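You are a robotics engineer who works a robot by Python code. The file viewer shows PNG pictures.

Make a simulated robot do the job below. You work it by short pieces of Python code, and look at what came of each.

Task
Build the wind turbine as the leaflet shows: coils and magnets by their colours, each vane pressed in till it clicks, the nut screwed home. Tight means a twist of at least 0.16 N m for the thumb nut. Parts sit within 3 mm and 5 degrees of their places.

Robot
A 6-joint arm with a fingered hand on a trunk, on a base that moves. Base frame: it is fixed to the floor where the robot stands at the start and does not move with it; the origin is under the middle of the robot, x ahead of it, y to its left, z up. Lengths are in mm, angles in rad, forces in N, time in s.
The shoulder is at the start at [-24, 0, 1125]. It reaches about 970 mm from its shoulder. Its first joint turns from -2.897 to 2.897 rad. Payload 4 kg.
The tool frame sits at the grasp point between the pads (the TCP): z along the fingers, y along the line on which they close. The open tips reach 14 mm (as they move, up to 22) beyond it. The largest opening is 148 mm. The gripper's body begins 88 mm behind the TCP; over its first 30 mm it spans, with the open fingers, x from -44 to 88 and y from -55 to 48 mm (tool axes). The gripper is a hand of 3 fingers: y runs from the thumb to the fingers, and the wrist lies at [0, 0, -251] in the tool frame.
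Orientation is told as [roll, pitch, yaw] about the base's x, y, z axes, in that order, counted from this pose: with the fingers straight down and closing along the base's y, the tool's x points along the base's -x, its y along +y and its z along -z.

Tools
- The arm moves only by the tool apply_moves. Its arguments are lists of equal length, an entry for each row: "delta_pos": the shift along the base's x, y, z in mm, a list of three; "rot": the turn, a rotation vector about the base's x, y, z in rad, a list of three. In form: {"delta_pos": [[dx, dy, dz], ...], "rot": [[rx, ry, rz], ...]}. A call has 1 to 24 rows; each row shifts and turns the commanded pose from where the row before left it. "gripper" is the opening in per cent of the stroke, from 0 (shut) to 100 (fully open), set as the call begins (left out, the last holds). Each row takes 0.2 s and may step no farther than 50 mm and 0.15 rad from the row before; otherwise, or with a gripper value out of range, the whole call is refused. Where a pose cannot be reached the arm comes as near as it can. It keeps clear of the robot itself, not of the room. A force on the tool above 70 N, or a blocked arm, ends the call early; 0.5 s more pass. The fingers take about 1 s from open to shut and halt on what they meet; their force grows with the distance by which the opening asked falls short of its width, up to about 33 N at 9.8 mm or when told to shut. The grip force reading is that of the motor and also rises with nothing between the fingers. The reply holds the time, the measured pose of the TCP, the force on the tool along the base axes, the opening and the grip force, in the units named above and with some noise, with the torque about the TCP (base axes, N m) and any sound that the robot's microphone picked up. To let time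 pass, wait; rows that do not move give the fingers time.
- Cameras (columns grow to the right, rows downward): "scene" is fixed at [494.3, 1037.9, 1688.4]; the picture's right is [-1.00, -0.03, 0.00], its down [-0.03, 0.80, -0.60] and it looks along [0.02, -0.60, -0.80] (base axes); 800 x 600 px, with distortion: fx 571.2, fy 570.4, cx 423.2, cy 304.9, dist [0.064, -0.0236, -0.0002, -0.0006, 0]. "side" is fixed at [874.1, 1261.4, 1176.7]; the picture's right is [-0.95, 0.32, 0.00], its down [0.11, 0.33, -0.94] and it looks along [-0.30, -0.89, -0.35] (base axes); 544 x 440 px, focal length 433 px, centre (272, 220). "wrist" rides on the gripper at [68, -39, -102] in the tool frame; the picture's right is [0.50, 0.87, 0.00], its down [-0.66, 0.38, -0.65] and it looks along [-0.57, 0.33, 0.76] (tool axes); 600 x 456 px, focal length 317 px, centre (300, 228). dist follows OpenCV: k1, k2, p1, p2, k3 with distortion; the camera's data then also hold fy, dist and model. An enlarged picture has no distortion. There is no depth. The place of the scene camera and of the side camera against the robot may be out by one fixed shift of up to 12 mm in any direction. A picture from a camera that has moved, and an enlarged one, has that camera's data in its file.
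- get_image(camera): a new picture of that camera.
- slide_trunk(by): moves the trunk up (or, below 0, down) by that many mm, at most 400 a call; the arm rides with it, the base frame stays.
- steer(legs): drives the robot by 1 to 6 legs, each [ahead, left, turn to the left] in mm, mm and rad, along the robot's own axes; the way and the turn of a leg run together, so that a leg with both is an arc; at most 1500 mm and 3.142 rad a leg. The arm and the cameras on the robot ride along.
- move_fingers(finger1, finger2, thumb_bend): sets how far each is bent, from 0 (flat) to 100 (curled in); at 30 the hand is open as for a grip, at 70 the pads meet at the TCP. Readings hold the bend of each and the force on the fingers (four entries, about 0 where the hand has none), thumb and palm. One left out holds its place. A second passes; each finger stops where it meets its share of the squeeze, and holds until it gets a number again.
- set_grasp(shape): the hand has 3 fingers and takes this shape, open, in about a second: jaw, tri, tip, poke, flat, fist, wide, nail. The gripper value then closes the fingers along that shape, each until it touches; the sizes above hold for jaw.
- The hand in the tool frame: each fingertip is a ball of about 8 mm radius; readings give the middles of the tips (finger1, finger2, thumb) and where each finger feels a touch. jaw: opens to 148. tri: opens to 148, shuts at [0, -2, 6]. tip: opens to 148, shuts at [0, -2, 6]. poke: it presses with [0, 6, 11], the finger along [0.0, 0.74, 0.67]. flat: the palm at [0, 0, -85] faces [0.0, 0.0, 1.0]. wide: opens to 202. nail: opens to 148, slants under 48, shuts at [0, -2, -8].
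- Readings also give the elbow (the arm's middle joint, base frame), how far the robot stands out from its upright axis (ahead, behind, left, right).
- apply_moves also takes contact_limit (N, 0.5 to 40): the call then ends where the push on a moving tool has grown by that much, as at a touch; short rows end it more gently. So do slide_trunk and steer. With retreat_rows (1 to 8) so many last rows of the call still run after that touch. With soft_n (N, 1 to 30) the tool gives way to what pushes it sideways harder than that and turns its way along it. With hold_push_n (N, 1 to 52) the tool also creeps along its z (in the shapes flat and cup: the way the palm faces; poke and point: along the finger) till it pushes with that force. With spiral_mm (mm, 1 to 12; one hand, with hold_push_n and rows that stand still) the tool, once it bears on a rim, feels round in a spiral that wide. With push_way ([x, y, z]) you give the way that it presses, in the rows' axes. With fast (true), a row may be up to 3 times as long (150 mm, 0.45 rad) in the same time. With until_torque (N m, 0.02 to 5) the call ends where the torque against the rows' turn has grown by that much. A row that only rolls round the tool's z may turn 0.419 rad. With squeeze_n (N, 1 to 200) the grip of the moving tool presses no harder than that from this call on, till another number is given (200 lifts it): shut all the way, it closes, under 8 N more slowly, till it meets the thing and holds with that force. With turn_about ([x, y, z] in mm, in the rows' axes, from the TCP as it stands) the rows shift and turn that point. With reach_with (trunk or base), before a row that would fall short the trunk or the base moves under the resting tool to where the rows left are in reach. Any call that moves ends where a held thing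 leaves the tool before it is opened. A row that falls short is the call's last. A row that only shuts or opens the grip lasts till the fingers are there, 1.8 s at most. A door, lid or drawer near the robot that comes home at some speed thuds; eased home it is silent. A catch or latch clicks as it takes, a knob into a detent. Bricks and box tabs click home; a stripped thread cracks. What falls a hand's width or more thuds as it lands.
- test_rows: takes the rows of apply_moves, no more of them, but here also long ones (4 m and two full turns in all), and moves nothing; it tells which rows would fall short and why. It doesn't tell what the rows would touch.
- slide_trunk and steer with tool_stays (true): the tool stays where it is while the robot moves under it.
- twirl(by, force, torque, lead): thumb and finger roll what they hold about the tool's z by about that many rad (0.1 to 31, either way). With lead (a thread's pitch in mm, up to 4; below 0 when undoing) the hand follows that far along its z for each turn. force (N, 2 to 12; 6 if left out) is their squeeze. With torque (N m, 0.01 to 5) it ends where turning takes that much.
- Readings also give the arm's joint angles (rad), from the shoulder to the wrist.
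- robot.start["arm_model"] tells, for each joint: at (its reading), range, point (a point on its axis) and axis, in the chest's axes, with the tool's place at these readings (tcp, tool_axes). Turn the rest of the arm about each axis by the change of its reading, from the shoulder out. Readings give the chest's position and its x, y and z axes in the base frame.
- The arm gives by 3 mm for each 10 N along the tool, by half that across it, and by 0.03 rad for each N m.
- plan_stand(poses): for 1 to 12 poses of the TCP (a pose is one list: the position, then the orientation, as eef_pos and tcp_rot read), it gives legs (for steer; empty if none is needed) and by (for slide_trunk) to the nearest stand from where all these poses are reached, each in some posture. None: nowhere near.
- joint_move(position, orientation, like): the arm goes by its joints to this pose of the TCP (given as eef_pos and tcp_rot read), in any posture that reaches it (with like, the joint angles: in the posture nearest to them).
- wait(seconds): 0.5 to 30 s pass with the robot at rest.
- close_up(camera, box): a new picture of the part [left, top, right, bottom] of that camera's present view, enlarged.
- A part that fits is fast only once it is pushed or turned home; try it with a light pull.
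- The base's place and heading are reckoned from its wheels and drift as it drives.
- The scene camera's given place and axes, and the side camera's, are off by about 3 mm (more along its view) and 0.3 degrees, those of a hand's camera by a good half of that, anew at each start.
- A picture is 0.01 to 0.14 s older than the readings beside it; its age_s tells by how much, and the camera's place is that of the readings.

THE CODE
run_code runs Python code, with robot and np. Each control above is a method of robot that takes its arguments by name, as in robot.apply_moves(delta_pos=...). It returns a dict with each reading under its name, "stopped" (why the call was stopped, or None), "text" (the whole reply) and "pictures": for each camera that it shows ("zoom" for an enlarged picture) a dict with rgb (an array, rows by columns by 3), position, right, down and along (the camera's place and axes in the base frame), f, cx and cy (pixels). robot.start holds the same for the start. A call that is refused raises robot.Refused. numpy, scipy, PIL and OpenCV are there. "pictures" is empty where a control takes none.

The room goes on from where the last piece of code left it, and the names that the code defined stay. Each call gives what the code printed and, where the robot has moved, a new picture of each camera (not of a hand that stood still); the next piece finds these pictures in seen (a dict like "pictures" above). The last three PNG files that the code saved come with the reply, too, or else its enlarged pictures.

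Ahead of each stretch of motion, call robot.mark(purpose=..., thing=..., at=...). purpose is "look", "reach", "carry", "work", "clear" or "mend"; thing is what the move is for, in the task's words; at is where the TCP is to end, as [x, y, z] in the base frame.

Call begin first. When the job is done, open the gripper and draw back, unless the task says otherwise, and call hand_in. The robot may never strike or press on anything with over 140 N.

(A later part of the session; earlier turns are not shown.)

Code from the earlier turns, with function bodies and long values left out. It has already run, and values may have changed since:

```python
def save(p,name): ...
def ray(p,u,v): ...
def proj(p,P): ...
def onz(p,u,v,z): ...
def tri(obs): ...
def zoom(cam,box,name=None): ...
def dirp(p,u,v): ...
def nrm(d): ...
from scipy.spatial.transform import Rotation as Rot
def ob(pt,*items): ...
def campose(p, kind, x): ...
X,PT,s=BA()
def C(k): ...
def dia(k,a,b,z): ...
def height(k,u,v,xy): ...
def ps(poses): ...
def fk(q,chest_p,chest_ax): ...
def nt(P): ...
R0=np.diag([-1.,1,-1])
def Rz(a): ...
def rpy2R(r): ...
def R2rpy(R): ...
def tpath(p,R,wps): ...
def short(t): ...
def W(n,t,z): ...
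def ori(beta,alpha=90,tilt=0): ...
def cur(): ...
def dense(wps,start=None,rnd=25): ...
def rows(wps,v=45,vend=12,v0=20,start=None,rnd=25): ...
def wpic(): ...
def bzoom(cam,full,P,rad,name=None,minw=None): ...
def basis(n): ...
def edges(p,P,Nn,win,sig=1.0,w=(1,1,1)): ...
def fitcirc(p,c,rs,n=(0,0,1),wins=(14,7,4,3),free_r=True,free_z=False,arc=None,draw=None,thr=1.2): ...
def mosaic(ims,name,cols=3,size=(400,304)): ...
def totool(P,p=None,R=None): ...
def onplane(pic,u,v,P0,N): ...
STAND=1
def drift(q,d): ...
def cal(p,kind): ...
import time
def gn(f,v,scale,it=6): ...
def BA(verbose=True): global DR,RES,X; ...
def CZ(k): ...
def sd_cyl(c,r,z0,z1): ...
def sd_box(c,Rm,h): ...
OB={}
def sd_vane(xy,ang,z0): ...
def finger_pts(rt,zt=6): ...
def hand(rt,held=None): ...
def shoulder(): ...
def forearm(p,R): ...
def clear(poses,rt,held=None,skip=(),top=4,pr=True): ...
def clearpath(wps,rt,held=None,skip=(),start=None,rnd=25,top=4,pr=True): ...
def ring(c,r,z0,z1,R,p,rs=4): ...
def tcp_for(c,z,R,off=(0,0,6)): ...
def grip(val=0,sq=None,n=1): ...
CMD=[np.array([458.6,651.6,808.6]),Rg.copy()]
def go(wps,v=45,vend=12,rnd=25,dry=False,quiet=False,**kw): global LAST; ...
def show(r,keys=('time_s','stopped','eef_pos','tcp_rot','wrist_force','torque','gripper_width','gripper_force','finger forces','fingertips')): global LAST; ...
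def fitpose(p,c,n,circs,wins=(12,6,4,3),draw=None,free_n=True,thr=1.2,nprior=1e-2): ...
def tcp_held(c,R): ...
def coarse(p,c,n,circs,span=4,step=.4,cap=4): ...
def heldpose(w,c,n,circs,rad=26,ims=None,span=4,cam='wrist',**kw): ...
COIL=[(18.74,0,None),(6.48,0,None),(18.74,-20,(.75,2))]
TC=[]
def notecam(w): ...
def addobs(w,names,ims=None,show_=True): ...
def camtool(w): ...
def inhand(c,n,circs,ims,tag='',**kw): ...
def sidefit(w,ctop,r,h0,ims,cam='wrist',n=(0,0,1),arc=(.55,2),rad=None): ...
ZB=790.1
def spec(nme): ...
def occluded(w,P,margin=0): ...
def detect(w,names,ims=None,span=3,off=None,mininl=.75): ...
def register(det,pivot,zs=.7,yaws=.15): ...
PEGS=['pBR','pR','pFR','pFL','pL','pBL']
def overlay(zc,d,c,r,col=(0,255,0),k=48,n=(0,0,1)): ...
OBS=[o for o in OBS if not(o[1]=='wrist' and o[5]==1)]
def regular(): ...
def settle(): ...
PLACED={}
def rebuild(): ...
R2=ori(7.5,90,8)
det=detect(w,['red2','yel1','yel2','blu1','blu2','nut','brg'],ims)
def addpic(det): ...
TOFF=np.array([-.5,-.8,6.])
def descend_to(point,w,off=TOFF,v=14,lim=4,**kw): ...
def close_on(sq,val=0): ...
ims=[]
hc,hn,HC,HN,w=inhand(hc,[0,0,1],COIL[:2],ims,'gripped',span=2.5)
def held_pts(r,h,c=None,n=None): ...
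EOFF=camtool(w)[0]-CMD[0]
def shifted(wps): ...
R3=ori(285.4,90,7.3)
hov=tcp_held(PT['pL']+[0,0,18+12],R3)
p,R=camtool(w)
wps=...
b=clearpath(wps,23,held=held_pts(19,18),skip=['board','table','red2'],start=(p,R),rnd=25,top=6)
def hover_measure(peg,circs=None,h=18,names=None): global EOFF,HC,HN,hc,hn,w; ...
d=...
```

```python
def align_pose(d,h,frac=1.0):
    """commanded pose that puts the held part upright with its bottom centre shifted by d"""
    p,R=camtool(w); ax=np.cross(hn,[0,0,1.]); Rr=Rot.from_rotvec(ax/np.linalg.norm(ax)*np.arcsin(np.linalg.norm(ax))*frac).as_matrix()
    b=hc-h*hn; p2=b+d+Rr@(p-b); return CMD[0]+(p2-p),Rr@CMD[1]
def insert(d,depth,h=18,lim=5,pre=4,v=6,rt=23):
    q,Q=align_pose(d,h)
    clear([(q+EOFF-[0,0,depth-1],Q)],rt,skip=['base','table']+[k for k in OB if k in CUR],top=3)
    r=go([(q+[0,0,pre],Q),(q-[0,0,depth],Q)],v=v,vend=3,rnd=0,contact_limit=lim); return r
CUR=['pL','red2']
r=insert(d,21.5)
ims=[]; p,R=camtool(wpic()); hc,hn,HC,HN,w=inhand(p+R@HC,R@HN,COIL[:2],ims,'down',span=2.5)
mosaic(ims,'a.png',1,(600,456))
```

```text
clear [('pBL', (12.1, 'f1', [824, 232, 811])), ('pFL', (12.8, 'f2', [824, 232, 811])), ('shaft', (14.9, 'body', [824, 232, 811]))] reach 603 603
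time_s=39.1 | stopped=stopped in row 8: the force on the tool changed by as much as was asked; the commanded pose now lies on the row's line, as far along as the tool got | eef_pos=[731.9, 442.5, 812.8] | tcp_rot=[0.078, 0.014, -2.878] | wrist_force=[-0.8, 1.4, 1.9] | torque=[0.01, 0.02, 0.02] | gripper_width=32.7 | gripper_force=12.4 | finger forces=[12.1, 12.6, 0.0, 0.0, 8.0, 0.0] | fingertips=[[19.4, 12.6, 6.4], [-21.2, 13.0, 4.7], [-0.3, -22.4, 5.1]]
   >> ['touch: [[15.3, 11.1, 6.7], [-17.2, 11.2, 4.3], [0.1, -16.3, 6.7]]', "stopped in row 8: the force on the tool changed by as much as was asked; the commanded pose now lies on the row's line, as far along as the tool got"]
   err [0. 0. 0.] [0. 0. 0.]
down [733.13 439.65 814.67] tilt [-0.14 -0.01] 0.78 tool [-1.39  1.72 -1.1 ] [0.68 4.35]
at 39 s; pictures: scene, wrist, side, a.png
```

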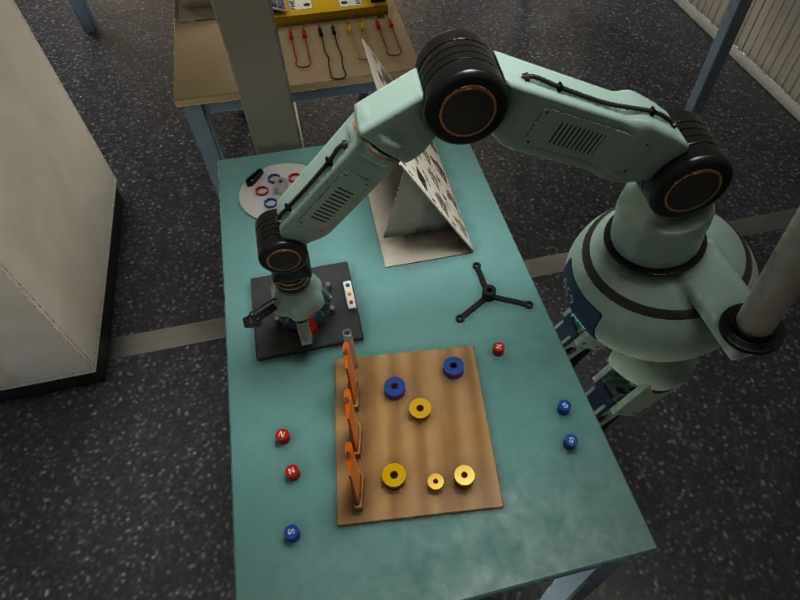

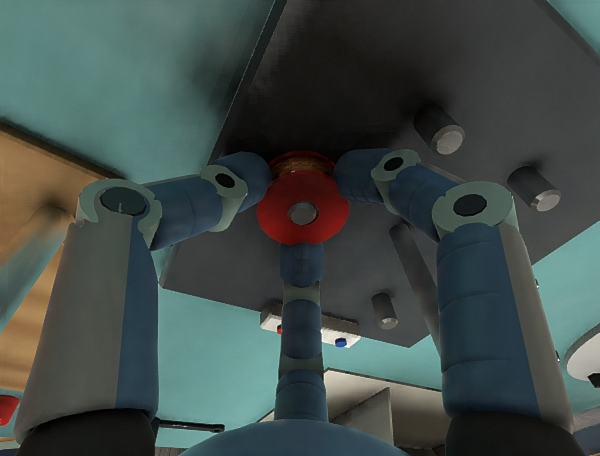

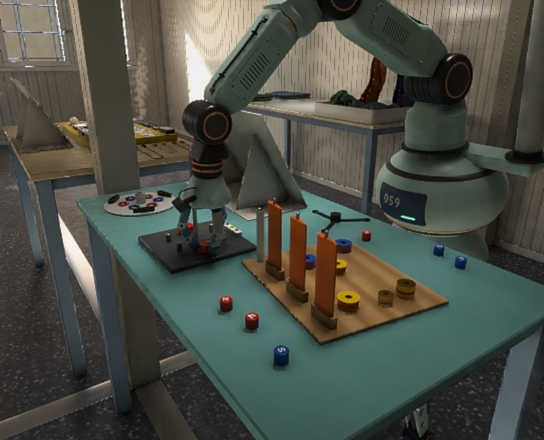

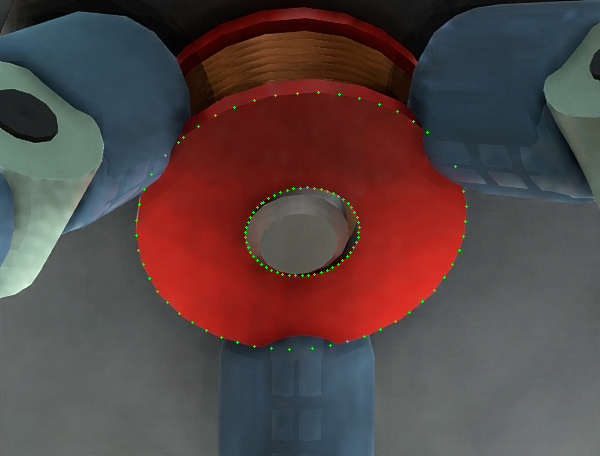

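```python
PLACED['red2']='pL'; ZP=796.5; rebuild()
def oriv(psi,tilt=0,beta=0):
    b=np.radians(beta); return Rot.from_rotvec(np.array([np.sin(b),-np.cos(b),0])*np.radians(tilt)).as_matrix()@Rz(psi)@R0
def scan(c,z,rt,skip,tilts=((0,0),),psis=range(-260,80,10),dzs=(0,10,25)):
    out=[]
    for tilt,beta in tilts:
        for psi in psis:
            Q=oriv(psi,tilt,beta); b=clear([(tcp_for(c,z,Q)+[0,0,dz],Q) for dz in dzs],rt,skip=skip,top=1,pr=False)[0]; out.append((b[1][0],psi,tilt,b[0],b[1][1]))
    return sorted(out,reverse=True)
sk=['base','board','table']
print('FL',scan(PT['pFL'],ZP+10.5,29,sk+['pFL'])[:8])
print('BR',scan(PT['pBR'],ZP+10.5,29,sk+['pBR'])[:8])
print('yel1',scan(PT['yel1'],ZB+10.5,32,sk+['yel1'])[:14])
print('yel2',scan(PT['yel2'],ZB+10.5,32,sk+['yel2'],tilts=((0,0),(3,8)),dzs=(0,30,60))[:8])
PLACED['yel1']='pFL';PLACED['yel2']='pBR'; rebuild()
print('FR',scan(PT['pFR'],ZP+10.5,29,sk+['pFR'])[:8])
print('BL',scan(PT['pBL'],ZP+10.5,29,sk+['pBL'])[:8])
print('blu1',scan(PT['blu1'],ZB+10.5,32,sk+['blu1'])[-3:])
print('blu2',scan(PT['blu2'],ZB+10.5,32,sk+['blu2'],dzs=(0,30,60))[:14])
del PLACED['yel1'],PLACED['yel2']; rebuild()
```

```text
FL [(4.7, -10, 0, 'red2', 'f2'), (2.0, -20, 0, 'block', 'th'), (2.0, -260, 0, 'block', 'f1'), (1.6, -130, 0, 'shaft', 'body'), (0.8, 0, 0, 'red2', 'f2'), (0.8, -120, 0, 'red2', 'f1'), (-1.5, 10, 0, 'red2', 'f2'), (-1.5, -110, 0, 'red2', 'f1')]
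BR [(8.8, -10, 0, 'shaft', 'f1'), (7.4, -200, 0, 'shaft', 'f2'), (4.7, -190, 0, 'red1', 'f2'), (2.4, -80, 0, 'shaft', 'body'), (2.4, -260, 0, 'shaft', 'body'), (1.6, 50, 0, 'shaft', 'body'), (1.6, -130, 0, 'shaft', 'body'), (0.8, 60, 0, 'red1', 'f1')]
yel1 [(25.0, -10, 0, 'blu2', 'th'), (25.0, -130, 0, 'blu2', 'f2'), (25.0, -250, 0, 'blu2', 'f1'), (20.0, -20, 0, 'blu2', 'f2'), (20.0, -140, 0, 'blu2', 'f1'), (20.0, -260, 0, 'blu2', 'th'), (18.5, 0, 0, 'blu2', 'th'), (18.5, -120, 0, 'blu2', 'f2'), (18.3, -240, 0, 'v1', 'cam'), (13.7, -30, 0, 'blu2', 'f2'), (13.7, -150, 0, 'blu2', 'f1'), (12.2, 10, 0, 'blu2', 'th'), (12.2, -110, 0, 'blu2', 'f2'), (10.4, -230, 0, 'v1', 'cam')]
yel2 [(8.7, -80, 3, 'nut', 'th'), (5.9, 30, 3, 'nut', 'f1'), (5.1, -90, 3, 'v3', 'body'), (4.9, -80, 0, 'v3', 'body'), (3.4, -70, 3, 'v2', 'f2'), (2.8, 30, 0, 'v3', 'body'), (2.2, 40, 3, 'v3', 'body'), (0.5, -70, 0, 'v2', 'f2')]
FR [(2.7, -130, 0, 'block', 'th'), (2.4, -20, 0, 'shaft', 'body'), (1.6, -250, 0, 'shaft', 'body'), (0.5, -140, 0, 'shaft', 'cam'), (0.3, -30, 0, 'yel1', 'f1'), (-1.2, -120, 0, 'block', 'th'), (-1.2, -240, 0, 'block', 'f2'), (-1.6, -40, 0, 'yel1', 'f1')]
BL [(8.8, 50, 0, 'shaft', 'f1'), (7.4, -140, 0, 'shaft', 'f2'), (4.7, -130, 0, 'red2', 'th'), (2.4, -20, 0, 'shaft', 'body'), (2.4, -200, 0, 'shaft', 'body'), (1.6, -70, 0, 'shaft', 'body'), (1.6, -250, 0, 'shaft', 'body'), (0.8, -120, 0, 'red2', 'th')]
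blu1 [(36.5, 60, 0, 'mN1', 'f1'), (36.5, -60, 0, 'mN1', 'th'), (36.5, -180, 0, 'mN1', 'f2')]
blu2 [(17.2, -80, 0, 'v1', 'body'), (13.0, -90, 0, 'v1', 'body'), (12.6, -70, 0, 'v1', 'body'), (11.0, 20, 0, 'v1', 'f2'), (9.3, 30, 0, 'v1', 'body'), (7.6, -100, 0, 'v1', 'body'), (6.1, -60, 0, 'v1', 'body'), (4.7, 40, 0, 'v1', 'body'), (2.7, 50, 0, 'v1', 'body'), (2.6, 60, 0, 'v1', 'body'), (2.6, 10, 0, 'v1', 'f2'), (2.6, -110, 0, 'v1', 'f1'), (2.4, 70, 0, 'v1', 'th'), (2.4, -50, 0, 'v1', 'f2')]
at 39 s; pictures: none, as the robot has not moved
```

```python
def safe_go(wps,rt,held=None,skip=(),need=6,allow=(),rnd=25,**kw):
    p,R=camtool(wpic()); 
    b=clearpath(wps,rt,held=held,skip=list(skip),start=(p,R),rnd=rnd,top=6)
    bad=[x for x in b if x[1][0]<need and x[0] not in allow]
    if bad: print('NOT MOVED',bad); raise RuntimeError('too near')
    e=p-CMD[0]
    return go([(np.array(q)-e,Q) for q,Q in wps],rnd=rnd,**kw)
def release(val,thing):
    robot.mark(purpose='clear',thing=thing,at=(CMD[0]+[0,0,35]).tolist())
    return show(robot.apply_moves(delta_pos=[[0,0,0]],rot=[[0,0,0]],gripper=val),keys=('time_s','stopped','wrist_force','gripper_width','finger forces'))
def pick_coil(name,hgrip=10.3,sq=12,others=()):
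    global hc,hn,HC,HN,w
    w=settle(); notecam(w); ims=[]
    det=detect(w,[name]+list(others),ims); addpic(det)
    hc,hn,inl=heldpose(w,PT[name],[0,0,1],COIL[:2],ims=ims,free_n=False); print('coil',hc,hc-PT[name],inl)
    assert inl>.8 and np.linalg.norm(hc-PT[name])<4
    r=descend_to(hc-[0,0,18-hgrip],w); assert not r['stopped']
    r=close_on(sq)
    hc,hn,HC,HN,w=inhand(hc,[0,0,1],COIL[:2],ims,'gripped',span=3); mosaic(ims,'a.png',3)
SK=['base','board','table']
release(31,'red coil')
p,R=camtool(wpic())
Q=oriv(-132); pre=tcp_for(PT['yel1'],ZB+10.5+32,Q)
robot.mark(purpose='reach',thing='yellow coil',at=(pre-[0,0,32]).tolist())
wps=[(p+[0,0,60],R),(W(770,230,880),R),(W(690,228,880),oriv(-160)),(W(640,320,875),oriv(-145)),(pre+[0,0,20],Q),(pre,Q)]
r=safe_go(wps,32,skip=SK,allow=['red2'],vend=6,gripper=33)
pick_coil('yel1',others=['blu1','blu2','yel2','nut','brg'])
```

```text
time_s=40.1 | stopped=None | wrist_force=[-0.1, -0.1, 0.9] | gripper_width=47.9 | finger forces=[0.0, 0.0, 0.0, 0.0, 0.0, 0.0]
   >> ['mean force: [-0.18, 0.48, 0.56]']
clear [('red2', (2.6, 'f2', [825, 231, 813])), ('pBL', (6.5, 'f1', [825, 231, 813])), ('pFL', (8.2, 'f2', [825, 231, 813])), ('shaft', (13.9, 'body', [784, 230, 878])), ('pL', (15.6, 'f2', [825, 231, 813])), ('tube', (19.0, 'th', [754, 230, 880]))] reach 421 604
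time_s=43.0 | stopped=None | eef_pos=[512.0, 600.7, 838.4] | tcp_rot=[-0.004, -0.003, -2.296] | wrist_force=[-0.2, 0.8, -0.2] | torque=[0.0, 0.02, -0.03] | gripper_width=50.6 | gripper_force=0.1 | finger forces=[0.1, 0.1, 0.0, 0.0, 0.1, 0.1] | fingertips=[[27.7, 15.8, 5.9], [-27.9, 15.7, 6.4], [0.1, -33.4, 5.5]]
   err [ 0.31 -0.3   0.07] [0.02 0.29 0.45]
   yel1 d [-1.51 -0.17  0.  ] [18.82  6.51] 0.96 
   blu1 d [-1.48  0.18  0.  ] [18.79  6.49] 1.0 
   blu2 d [-1.69 -0.27  0.  ] [18.81  6.5 ] 0.84 
coil [512.45 599.94 808.04] [-1.45  0.14  0.54] 0.98
time_s=43.9 | stopped=None | eef_pos=[513.1, 601.1, 806.2] | tcp_rot=[-0.004, -0.003, -2.296] | wrist_force=[0.0, -0.5, 0.8] | torque=[-0.03, -0.01, 0.0] | gripper_width=50.6 | gripper_force=0.0 | finger forces=[0.0, 0.0, 0.0, 0.1, 0.1, 0.2] | fingertips=[[27.7, 15.8, 5.9], [-27.9, 15.7, 6.4], [0.1, -33.4, 5.5]]
   err [ 0.67 -0.01  0.08] [0.02 0.29 0.45]
time_s=45.6 | stopped=None | eef_pos=[513.2, 601.2, 806.2] | tcp_rot=[-0.004, -0.001, -2.296] | wrist_force=[1.3, -1.0, -0.5] | torque=[0.02, 0.01, 0.0] | gripper_width=35.6 | gripper_force=8.3 | finger forces=[6.5, 7.4, 0.1, 0.0, 7.1, 0.0] | fingertips=[[21.6, 12.1, 4.5], [-21.0, 11.1, 5.1], [0.4, -23.5, 5.2]]
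   >> ['mean force: [-0.21, -0.28, 0.34]', 'touch: [[15.9, 9.0, 4.7], [-15.8, 9.6, 4.5], [-1.3, -19.6, 4.5]]']
gripped [514.15 601.31 808.07] tilt [0.2  0.34] 0.95 tool [-0.28 -0.33 -2.1 ] [ 0.34 -0.35]
at 46 s; pictures: scene, wrist, side, a.png
```

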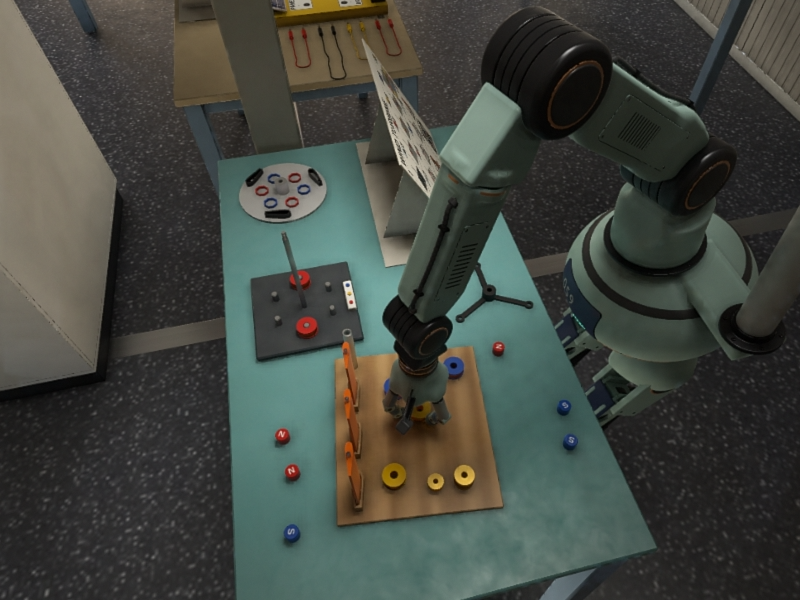

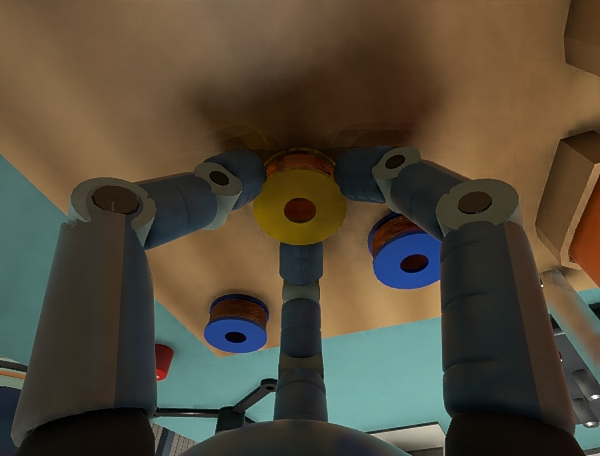

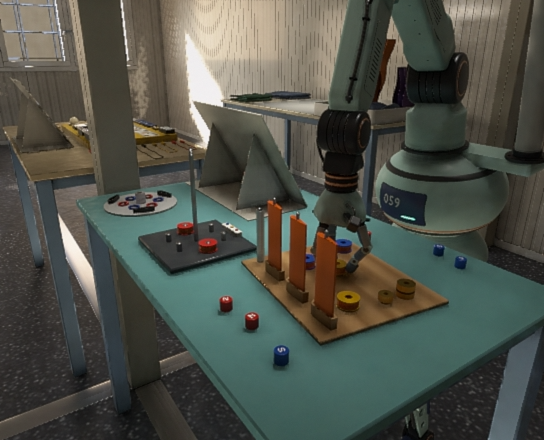

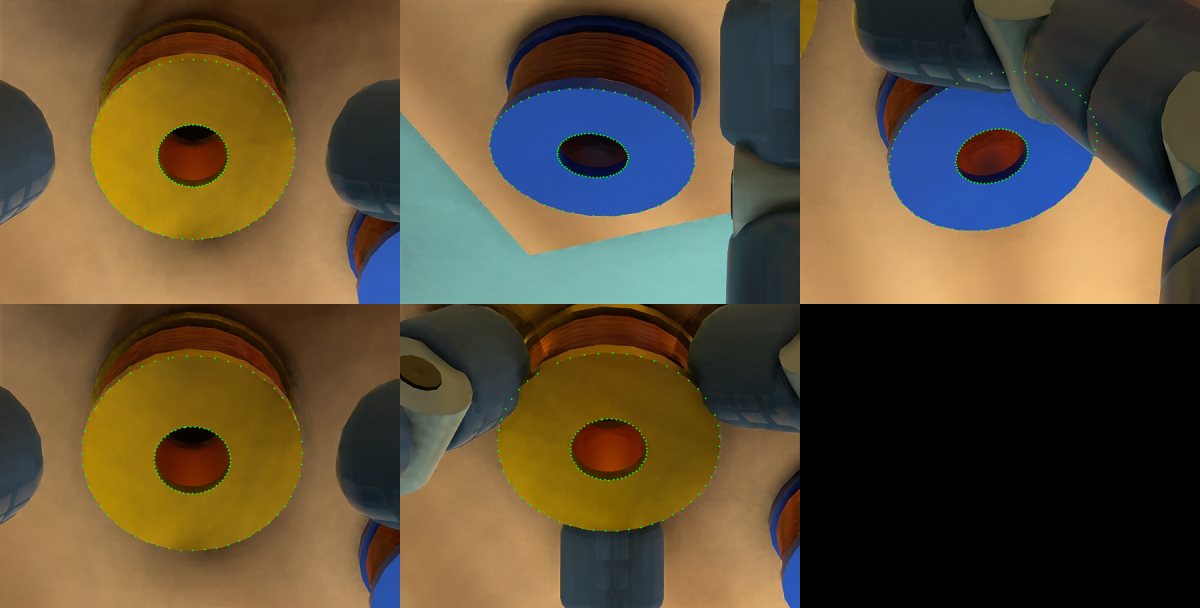

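```python
print(scan(PT['pBR'],ZP+10.5,29,sk+['pBR'],psis=range(-204,-186,2))[:4])
p,R=camtool(wpic())
Q=oriv(-196); hov=tcp_held(PT['pBR']+[0,0,18+12],Q)
robot.mark(purpose='carry',thing='yellow coil',at=(hov-[0,0,31]).tolist())
wps=[(p+[0,0,55],R),(W(645,300,868),oriv(-165)),(W(715,170,866),oriv(-190)),(W(770,85,864),Q),(W(870,85,860),Q),(hov+[0,0,8],Q),(hov,Q)]
r=safe_go(wps,23,held=held_pts(19,18),skip=SK+['yel1'],v=38,vend=6,rnd=30)
if not r['stopped']: d=hover_measure('pBR',names=['pFR','pFL','pBL','pR','pL'])
```

```text
[(8.7, -198, 0, 'red1', 'f2'), (7.6, -196, 0, 'red1', 'f2'), (7.4, -200, 0, 'shaft', 'f2'), (6.6, -194, 0, 'red1', 'f2')]
clear [('shaft', (-8.9, 'cam', [724, 157, 866])), ('pBR', (13.4, 'held', [876, 140, 843])), ('red1', (23.4, 'f2', [876, 140, 843])), ('blu2', (24.6, 'held', [655, 444, 806])), ('tube', (29.3, 'f1', [648, 347, 866])), ('pR', (30.1, 'held', [827, 85, 862]))] reach 424 677
NOT MOVED [('shaft', (-8.9, 'cam', [724, 157, 866]))]
Traceback (most recent call last):
  File "code49", line 7, in <module>
    r=safe_go(wps,23,held=held_pts(19,18),skip=SK+['yel1'],v=38,vend=6,rnd=30)
  File "code48", line 6, in safe_go
    if bad: print('NOT MOVED',bad); raise RuntimeError('too near')
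                                    ^^^^^^^^^^^^^^^^^^^^^^^^^^^^^^
RuntimeError: too near
at 46 s; pictures: none, as the robot has not moved
```

```python
def path_cost(wps,start,S,skip,rnd,want,step=10,arm=True):
    Ps,Qs=dense(wps,start,rnd); ii=np.unique(np.r_[np.arange(0,len(Ps),step),len(Ps)-1]); Rs=Rot.from_quat(Qs[ii]).as_matrix(); Pp=Ps[ii]
    P=(np.einsum('kij,sj->ksi',Rs,S[:,:3])+Pp[:,None]); rr=np.broadcast_to(S[:,3],P.shape[:2])
    fa=[forearm(p,R) for p,R in zip(Pp,Rs)]; reach=np.array([f[1] for f in fa])
    P=np.concatenate([P,np.array([f[0][:8] for f in fa])],1); rr=np.concatenate([rr,np.full((len(Pp),8),50.)],1)
    s=np.linalg.norm(Pp-Pp[0],axis=1); e=np.linalg.norm(Pp-Pp[-1],axis=1); wt=np.minimum(want,5+.3*np.minimum(s,e))
    cost=0; Pf=P.reshape(-1,3); rf=rr.ravel()
    for k,f in OB.items():
        if k in skip: continue
        near=f(Pp)<(600 if k in('leaf','post') else 230)
        if not near.any(): continue
        dd=(f(P[near].reshape(-1,3)).reshape(near.sum(),-1)-rr[near]).min(1); cost+=(np.maximum(wt[near]-dd,0)**2).sum()
    cost+=(np.maximum(reach-695,0)**2).sum()+(np.maximum(295-reach,0)**2).sum()
    L=np.maximum(np.linalg.norm(np.diff(Pp,axis=0),axis=1),(Rot.from_matrix(Rs[1:])*Rot.from_matrix(Rs[:-1]).inv()).magnitude()*333)
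    return cost*2+L.sum()*.7+np.linalg.norm(np.diff(Pp,axis=0),axis=1).sum()*.3
def optimise(wps,free,rt,held=None,skip=(),rnd=30,want=20,secs=8,zmin=None,start=None,seed=0):
    start=start or camtool(wpic()); S,nm=hand(rt,held)
    keep=(nm!='body')|((np.abs(S[:,0])==40)|(np.abs(S[:,1])==44))&(np.isin(S[:,2],[-89,-132])); S=S[keep]
    rng=np.random.default_rng(seed); wps=[(np.array(q,float),Q) for q,Q in wps]; best=path_cost(wps,start,S,skip,rnd,want); c0=best; t0=time.time(); n=0
    while time.time()-t0<secs:
        sc=rng.choice([4,10,25]); new=list(wps)
        for i in rng.choice(free,size=rng.integers(1,3)):
            q,Q=new[i]; q=q+rng.normal(size=3)*sc*[1,1,.5]
            if zmin is not None: q[2]=max(q[2],zmin)
            new[i]=(q,Rz(rng.normal()*sc*.5)@Q)
        c=path_cost(new,start,S,skip,rnd,want); n+=1
        if c<best: best,wps=c,new
    print('opt',n,round(c0),'->',round(best),[np.r_[nt(q),np.degrees(R2rpy(Q)[2])].round().astype(int).tolist() for q,Q in wps]); return wps
Q=oriv(-198); hov=tcp_held(PT['pBR']+[0,0,18+12],Q)
wps=[(p+[0,0,40],R),(W(645,300,868),oriv(-165)),(W(700,170,866),oriv(-190)),(W(740,70,864),Q),(W(870,85,860),Q),(hov+[0,0,10],Q),(hov,Q)]
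wA=optimise(wps,[1,2,3,4],23,held_pts(19,18),SK+['yel1'],zmin=855)
wps=[(p+[0,0,40],R),(W(660,300,875),oriv(-150)),(W(740,245,900),oriv(-160)),(W(880,250,880),oriv(-170)),(W(910,170,860),Q),(hov+[0,0,10],Q),(hov,Q)]
wB=optimise(wps,[1,2,3,4],23,held_pts(19,18),SK+['yel1'],zmin=855)
for x in (wA,wB): clearpath(x,23,held=held_pts(19,18),skip=SK+['yel1'],start=(p,R),rnd=30)
```

```text
opt 101 1416 -> 613 [[655, 444, 846, -132], [640, 372, 863, -143], [645, 183, 870, -175], [742, 80, 861, 163], [866, 84, 860, 160], [876, 140, 853, 162], [876, 140, 843, 162]]
opt 96 4243 -> 1610 [[655, 444, 846, -132], [664, 314, 882, -150], [745, 246, 898, -160], [876, 262, 869, 162], [923, 164, 861, 167], [876, 140, 853, 162], [876, 140, 843, 162]]
clear [('shaft', (9.7, 'f2', [876, 140, 843])), ('pBR', (13.4, 'held', [876, 140, 843])), ('red1', (23.8, 'f2', [876, 140, 843])), ('blu2', (24.5, 'held', [655, 443, 818]))] reach 419 674
clear [('shaft', (4.7, 'f2', [893, 149, 855])), ('pBR', (13.4, 'held', [876, 140, 843])), ('tube', (18.7, 'f1', [663, 338, 875])), ('v1', (19.9, 'f1', [661, 367, 867]))] reach 442 705
at 46 s; pictures: none, as the robot has not moved
```

```python
r=safe_go(wA,23,held=held_pts(19,18),skip=SK+['yel1'],v=38,vend=5,rnd=30)
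if not r['stopped']: d=hover_measure('pBR',names=['pFR','pFL','pBL','pR','pL'])
```

```text
clear [('shaft', (9.7, 'f2', [876, 140, 843])), ('pBR', (13.4, 'held', [876, 140, 843])), ('red1', (23.8, 'f2', [876, 140, 843])), ('blu2', (24.5, 'held', [655, 443, 818])), ('leaf', (28.9, 'body', [662, 166, 868])), ('pR', (29.4, 'held', [822, 83, 861]))] reach 419 674
time_s=49.9 | stopped=None | eef_pos=[805.2, 368.0, 842.9] | tcp_rot=[-0.006, 0.001, 2.83] | wrist_force=[1.0, -0.1, -1.0] | torque=[0.04, 0.02, 0.02] | gripper_width=35.3 | gripper_force=11.7 | finger forces=[9.0, 10.6, 0.0, 0.1, 10.4, 0.0] | fingertips=[[20.3, 12.2, 5.0], [-21.0, 11.1, 5.1], [0.4, -23.5, 5.2]]
   >> ['touch: [[14.6, 9.9, 4.8], [-15.8, 8.3, 4.4], [-1.0, -19.3, 4.9]]']
   err [ 0.19  1.16 -0.22] [ 0.31 -0.16  0.15]
held [806.17 368.23 845.08] tilt [-0.46  0.21] 0.93 tool [-0.36 -0.61 -2.34] [-0.4  -0.42]
   pFL d [-0.9   0.58  0.  ] [4.45] 0.88 
   pR d [-0.61  0.2   0.  ] [4.46] 1.0 
   pL d [-0.61  0.73  0.  ] [4.43] 0.82 
   register [-0.09  0.44  0.53 -0.04] res 0.03
to go [  0.59  -0.29 -11.48] EOFF [ 1.32  0.71 -0.38]
at 50 s; pictures: scene, wrist, side, a.png
```

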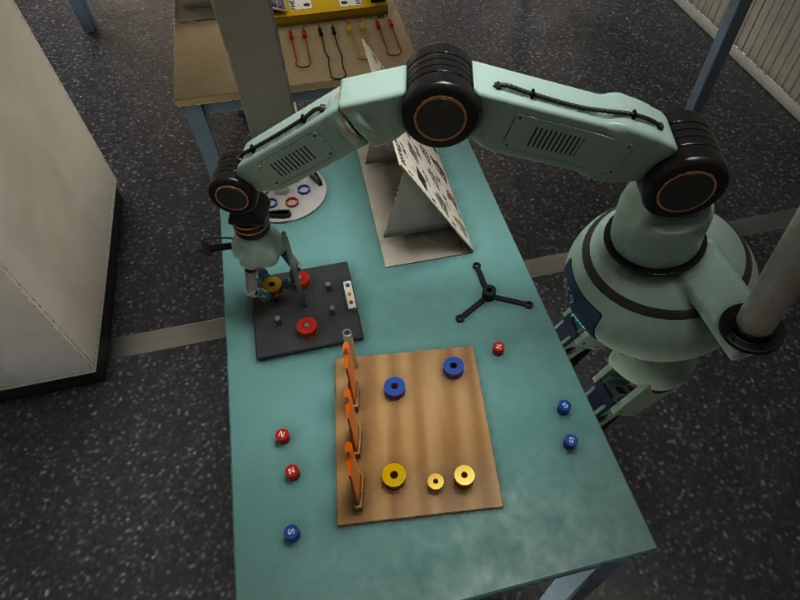

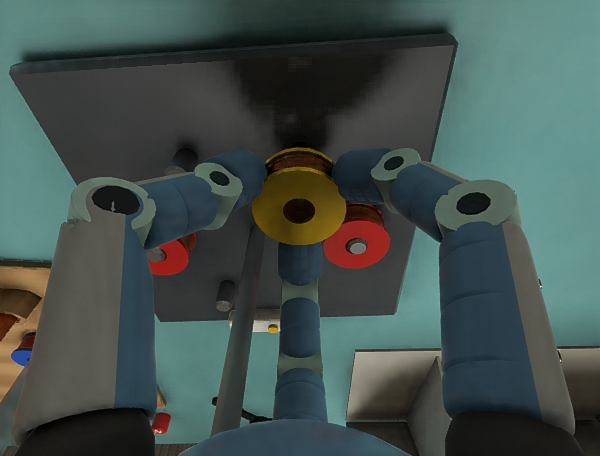

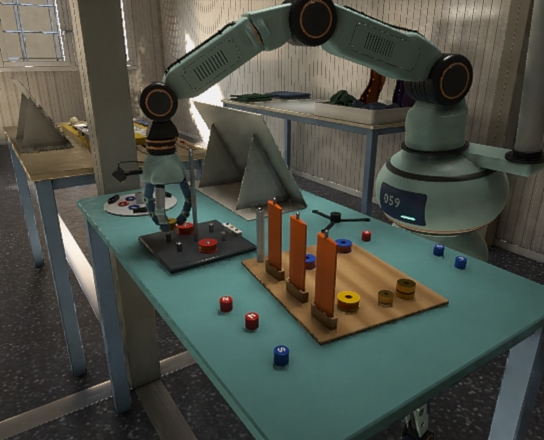

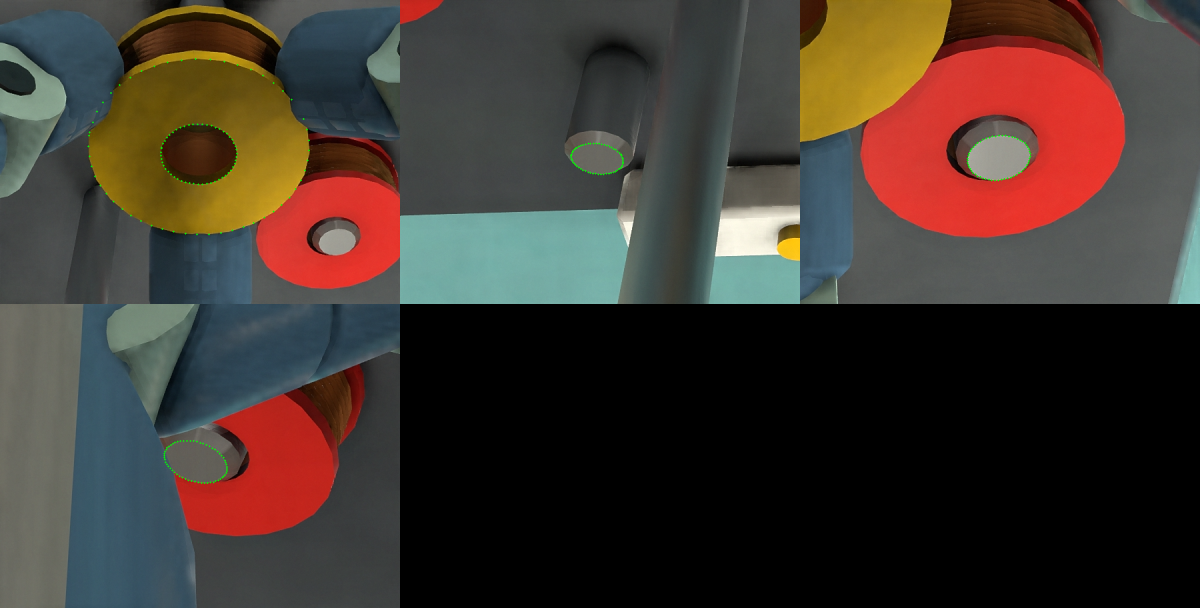

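```python
def seated(peg):
    global hc,hn,HC,HN,w
    ims=[]; p,R=camtool(wpic()); hc,hn,HC,HN,w=inhand(p+R@HC,R@HN,COIL[:2],ims,'down',span=2.5); mosaic(ims,'b.png',1,(600,456))
    e=hc-PT[peg]; print('coil top - peg top',e); return np.linalg.norm(e[:2])<2.5 and e[2]<1.5
CUR=['pBR','yel1']
r=insert(d,20.5); ok=seated('pBR')
```

```text
clear [('red1', (9.6, 'f2', [875, 140, 812])), ('shaft', (9.8, 'f2', [875, 140, 812])), ('pR', (21.4, 'f2', [875, 140, 812]))] reach 676 676
time_s=51.6 | stopped=None | eef_pos=[806.6, 369.2, 812.3] | tcp_rot=[-0.003, -0.007, 2.831] | wrist_force=[-0.3, -0.6, -0.5] | torque=[-0.02, 0.0, -0.02] | gripper_width=35.3 | gripper_force=12.6 | finger forces=[9.3, 10.8, 0.1, 0.0, 10.9, 0.1] | fingertips=[[20.1, 11.0, 5.2], [-21.0, 11.1, 5.1], [0.4, -23.5, 5.2]]
   >> ['touch: [[14.0, 9.6, 5.3], [-16.3, 9.0, 5.0], [-1.1, -19.0, 4.2]]']
   err [0.88 2.71 1.16] [ 0.07 -0.13  0.2 ]
down [807.9  366.58 814.34] tilt [0.39 0.35] 0.9 tool [-0.27 -0.55 -2.28] [-0.21 -0.63]
coil top - peg top [ 0.91 -0.86 -0.74]
at 52 s; pictures: scene, wrist, side, b.png
```

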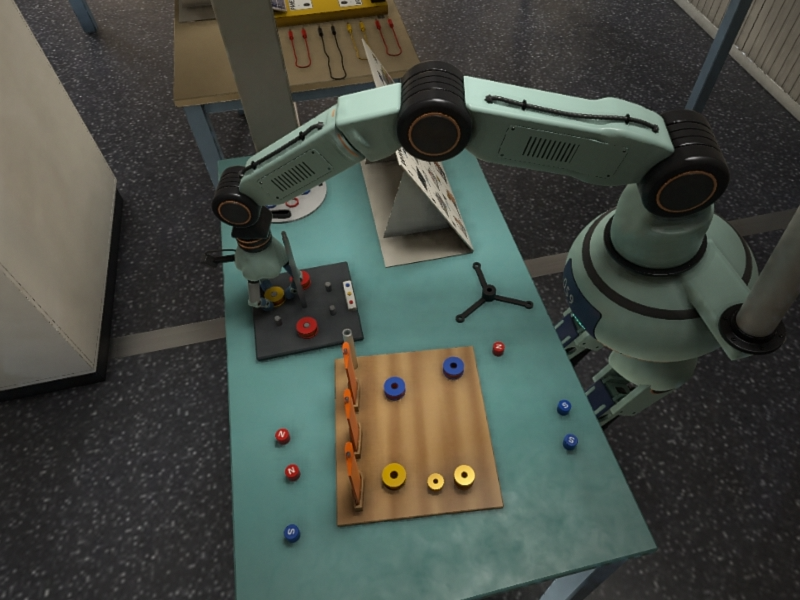

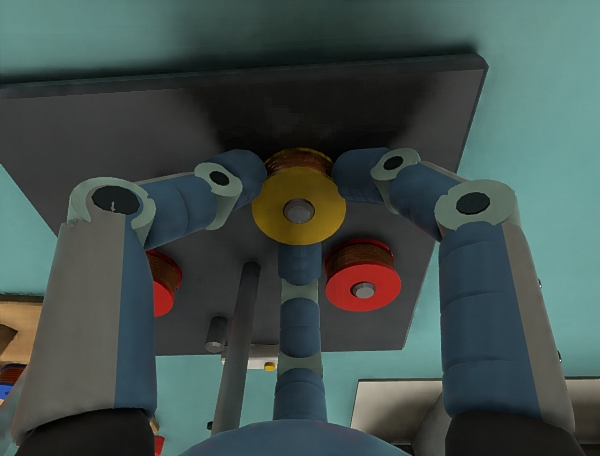

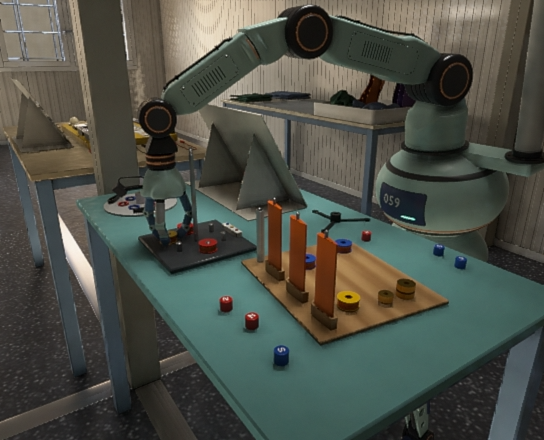

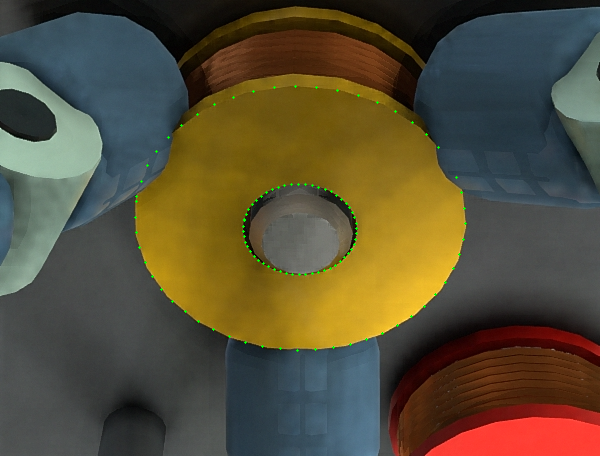

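```python
PLACED['yel1']='pBR'; rebuild()
print(scan(PT['yel2'],ZB+10.5,31,sk+['yel2'],psis=range(-88,-74,2),dzs=(0,30,60))[:3])
p,R=camtool(wpic())
Q=oriv(-82,2,8); pre=tcp_for(PT['yel2'],ZB+10.5,Q)-Q[:,2]*32
wps=[(p+[0,0,40],R),(W(866,84,860),R),(W(742,80,861),R),(W(650,190,870),oriv(-170)),(W(625,400,875),oriv(-110)),(W(660,535,868),Q),(pre,Q)]
wps=optimise(wps,[1,2,3,4,5],31,None,SK+['yel1'],zmin=852)
clearpath(wps,31,skip=SK,start=(p,R),rnd=30,top=6)
```

```text
[(5.1, -82, 0, 'v3', 'body'), (4.9, -80, 0, 'v3', 'body'), (4.6, -78, 0, 'v3', 'body')]
opt 138 880 -> 823 [[876, 139, 852, 162], [868, 85, 855, 169], [741, 77, 867, 164], [667, 170, 871, -173], [650, 372, 865, -132], [678, 497, 881, -103], [719, 546, 839, -82]]
clear [('yel1', (2.4, 'th', [876, 139, 818])), ('red1', (6.1, 'f2', [876, 139, 812])), ('v3', (9.6, 'body', [719, 546, 839])), ('v2', (10.0, 'body', [719, 546, 839])), ('shaft', (11.5, 'f2', [876, 139, 812])), ('pBR', (15.4, 'th', [876, 139, 824]))] reach 432 678
at 52 s; pictures: none, as the robot has not moved
```

```python
release(31,'yellow coil')
robot.mark(purpose='reach',thing='yellow coil',at=(pre-[0,0,32]).tolist())
r=safe_go(wps,31,skip=SK,allow=['yel1','red1'],vend=6,rnd=30)
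pick_coil('yel2',others=['blu1','blu2','nut','brg'])
```

```text
time_s=53.0 | stopped=None | wrist_force=[-0.2, 0.3, 0.1] | gripper_width=46.5 | finger forces=[0.0, 0.0, 0.0, 0.0, 0.0, 0.1]
   >> ['mean force: [-0.16, 0.03, -0.11]']
clear [('yel1', (2.5, 'th', [876, 139, 818])), ('red1', (6.2, 'f2', [876, 139, 812])), ('v3', (9.6, 'body', [719, 546, 839])), ('v2', (10.0, 'body', [719, 546, 839])), ('shaft', (11.4, 'f2', [876, 139, 812])), ('pBR', (15.5, 'th', [876, 139, 824]))] reach 432 678
time_s=58.0 | stopped=None | eef_pos=[547.5, 716.4, 838.7] | tcp_rot=[0.027, 0.001, -1.43] | wrist_force=[0.2, 0.1, 0.1] | torque=[-0.02, -0.02, -0.01] | gripper_width=46.8 | gripper_force=0.0 | finger forces=[0.0, 0.0, 0.1, 0.0, 0.1, 0.1] | fingertips=[[27.3, 14.6, 5.9], [-27.2, 15.3, 5.8], [0.4, -29.2, 5.5]]
   err [ 0.7  -0.96  0.93] [-0.01  0.46  0.07]
   yel2 d [0.33 0.17 0.  ] [18.97  6.56] 0.93 
   blu2 d [ 0.13 -0.42  0.  ] [18.92  6.53] 0.99 
   nut d [-0.15  0.52  0.  ] [12.62  4.27] 0.53 REJECTED
coil [550.14 718.03 809.14] [-0.33  0.89  1.61] 0.96
time_s=58.9 | stopped=None | eef_pos=[549.1, 718.7, 806.2] | tcp_rot=[0.027, 0.001, -1.432] | wrist_force=[-0.6, -0.5, -0.9] | torque=[0.01, 0.04, -0.02] | gripper_width=46.8 | gripper_force=0.0 | finger forces=[0.0, 0.1, 0.0, 0.0, 0.0, 0.0] | fingertips=[[27.3, 14.6, 5.9], [-27.2, 15.3, 5.8], [0.4, -29.2, 5.5]]
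   err [-0.96 -0.94 -0.02] [-0.01  0.46 -0.05]
time_s=60.0 | stopped=None | eef_pos=[549.1, 718.7, 806.4] | tcp_rot=[0.028, 0.001, -1.429] | wrist_force=[0.9, 1.0, -0.7] | torque=[-0.04, 0.0, 0.01] | gripper_width=34.4 | gripper_force=10.0 | finger forces=[6.6, 6.4, 0.1, 0.0, 6.6, 0.1] | fingertips=[[22.0, 13.1, 6.0], [-19.9, 11.4, 5.1], [0.3, -24.9, 4.9]]
   >> ['mean force: [0.07, -0.36, 0.27]', 'touch: [[16.3, 8.5, 4.8], [-15.9, 9.0, 4.6], [0.9, -18.3, 5.5]]']
gripped [551.4  719.35 808.19] tilt [-0.48  0.38] 0.95 tool [ 0.27  0.95 -1.89] [0.6  1.23]
at 60 s; pictures: scene, wrist, side, a.png
```

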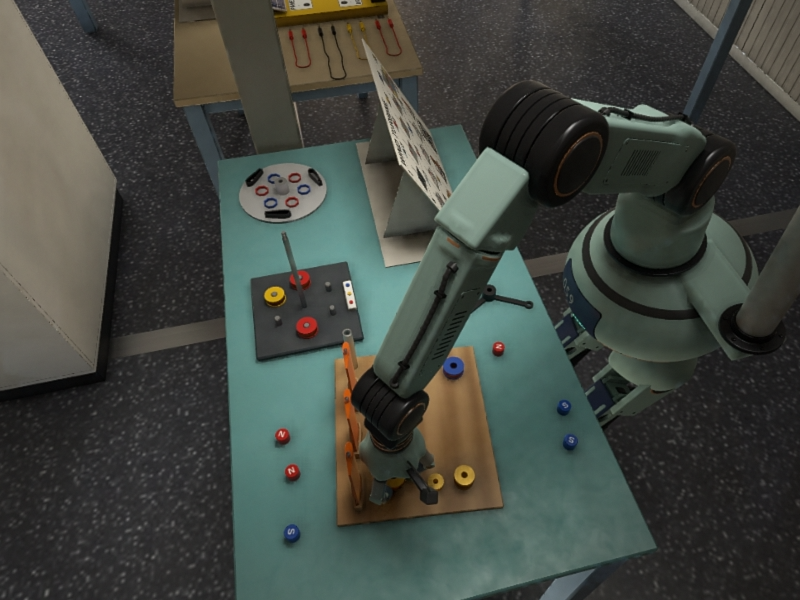

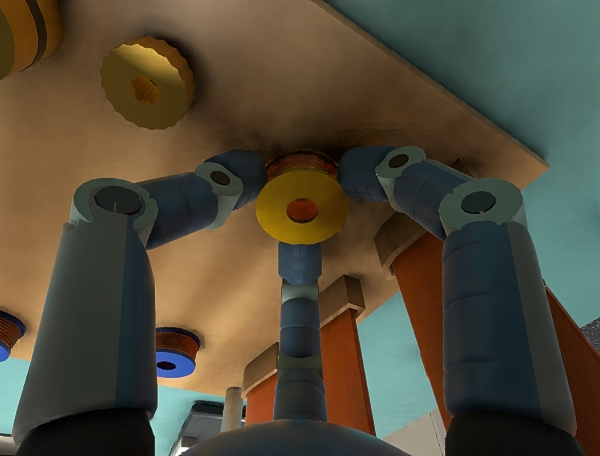

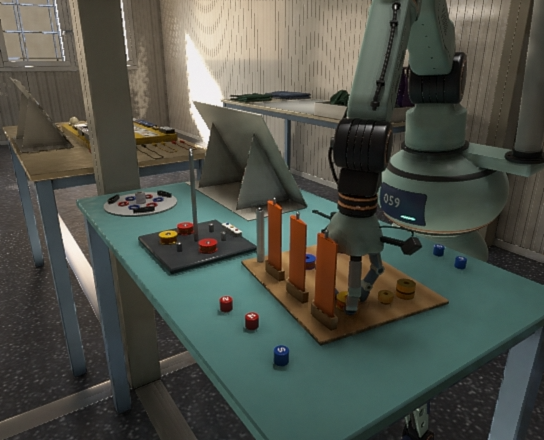

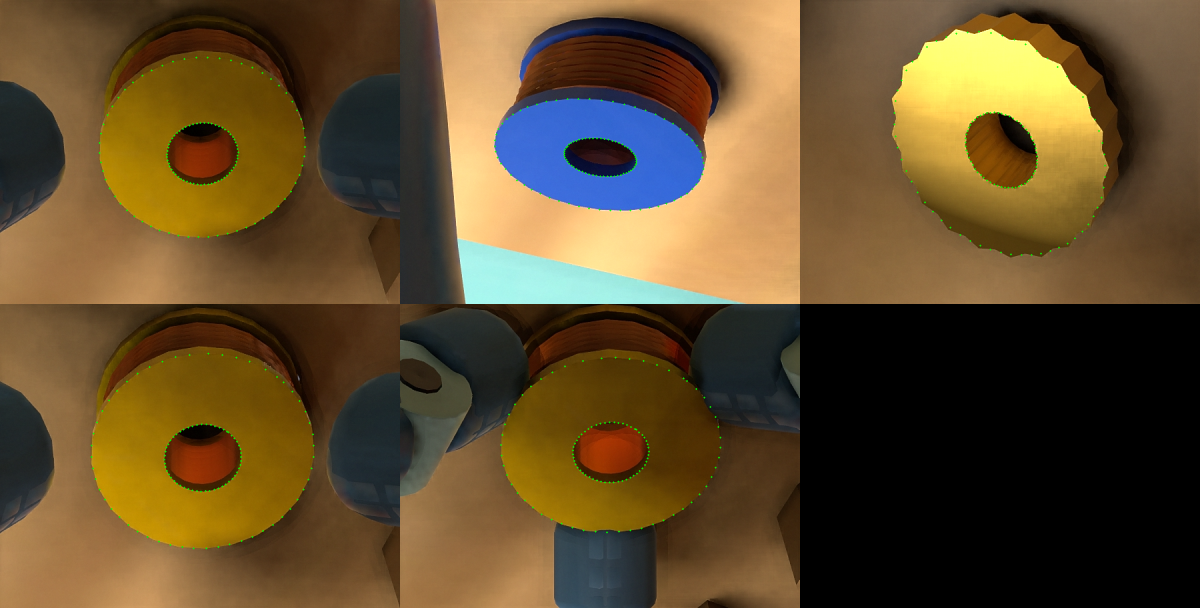

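```python
def upright(psi,n=None):
    Q=oriv(psi); v=Q@(HN if n is None else n); ax=np.cross(v,[0,0,1.]); s=np.linalg.norm(ax)
    return Rot.from_rotvec(ax/s*np.arctan2(s,v[2])).as_matrix()@Q
def scan_held(top,psis,rt,skip,dzs=(0,10,25)):
    out=[]
    for psi in psis:
        Q=upright(psi); b=clear([(tcp_held(top,Q)+[0,0,dz],Q) for dz in dzs],rt,skip=skip,top=1,pr=False)[0]; out.append((b[1][0],psi,b[0],b[1][1]))
    out=sorted(out,reverse=True); print(out[:5]); return out[0][1]
psi=scan_held(np.r_[PT['pFL'][:2],ZP+18],range(-26,0,2),29,SK+['pFL'])
p,R=camtool(wpic())
Q=upright(psi); hov=tcp_held(PT['pFL']+[0,0,18+12],Q)
robot.mark(purpose='carry',thing='yellow coil',at=(hov-[0,0,31]).tolist())
wps=[(p+[-4,0,40],R),(W(665,510,865),R),(W(645,330,868),oriv(-45)),(W(710,215,862),Q),(hov+[0,0,10],Q),(hov,Q)]
wps=optimise(wps,[1,2,3],23,held_pts(19,18),SK+['yel2'],zmin=852,secs=5)
r=safe_go(wps,23,held=held_pts(19,18),skip=SK+['yel2'],allow=['v3'],v=38,vend=5,rnd=30)
if not r['stopped']: d=hover_measure('pFL')
```

```text
[(5.6, -10, 'red2', 'f2'), (5.1, -12, 'block', 'th'), (4.7, -8, 'red2', 'f2'), (4.1, -14, 'block', 'th'), (3.8, -6, 'red2', 'f2')]
opt 101 566 -> 494 [[717, 549, 846, -82], [646, 491, 859, -68], [659, 349, 871, -44], [710, 221, 869, -21], [772, 199, 853, -10], [772, 199, 843, -10]]
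clear [('v3', (7.4, 'body', [721, 548, 806])), ('v2', (8.3, 'body', [721, 548, 806])), ('shaft', (8.9, 'body', [772, 199, 843])), ('nut', (13.4, 'th', [721, 548, 806])), ('pFL', (13.6, 'held', [772, 199, 843])), ('block', (20.3, 'held', [772, 199, 843]))] reach 440 560
time_s=63.9 | stopped=None | eef_pos=[692.5, 396.5, 844.4] | tcp_rot=[0.02, 0.011, -0.168] | wrist_force=[0.3, 0.3, -0.5] | torque=[0.02, 0.0, -0.01] | gripper_width=33.9 | gripper_force=12.0 | finger forces=[10.8, 9.2, 0.0, 0.1, 10.9, 0.1] | fingertips=[[22.2, 12.1, 5.4], [-19.7, 11.1, 4.9], [0.3, -23.1, 4.7]]
   >> ['touch: [[17.9, 9.3, 5.6], [-14.1, 9.4, 5.0], [1.7, -17.9, 5.1]]']
   err [ 1.61 -0.13  1.29] [-0.08  0.04  0.37]
held [692.5  397.31 845.74] tilt [ 0.2  -0.64] 0.92 tool [ 0.64  0.74 -2.16] [0.37 0.55]
   pBR d [-0.37  1.16  0.  ] [4.41] 0.78 
   pFR d [0.31 1.18 0.  ] [4.39] 0.97 
   pL d [0.09 0.59 0.  ] [4.41] 0.99 
   register [ 0.77  1.02 -0.78  0.05] res 0.06
to go [ -0.39   0.4  -13.44] EOFF [ 2.1  -0.11  0.45]
at 64 s; pictures: scene, wrist, side, a.png
```

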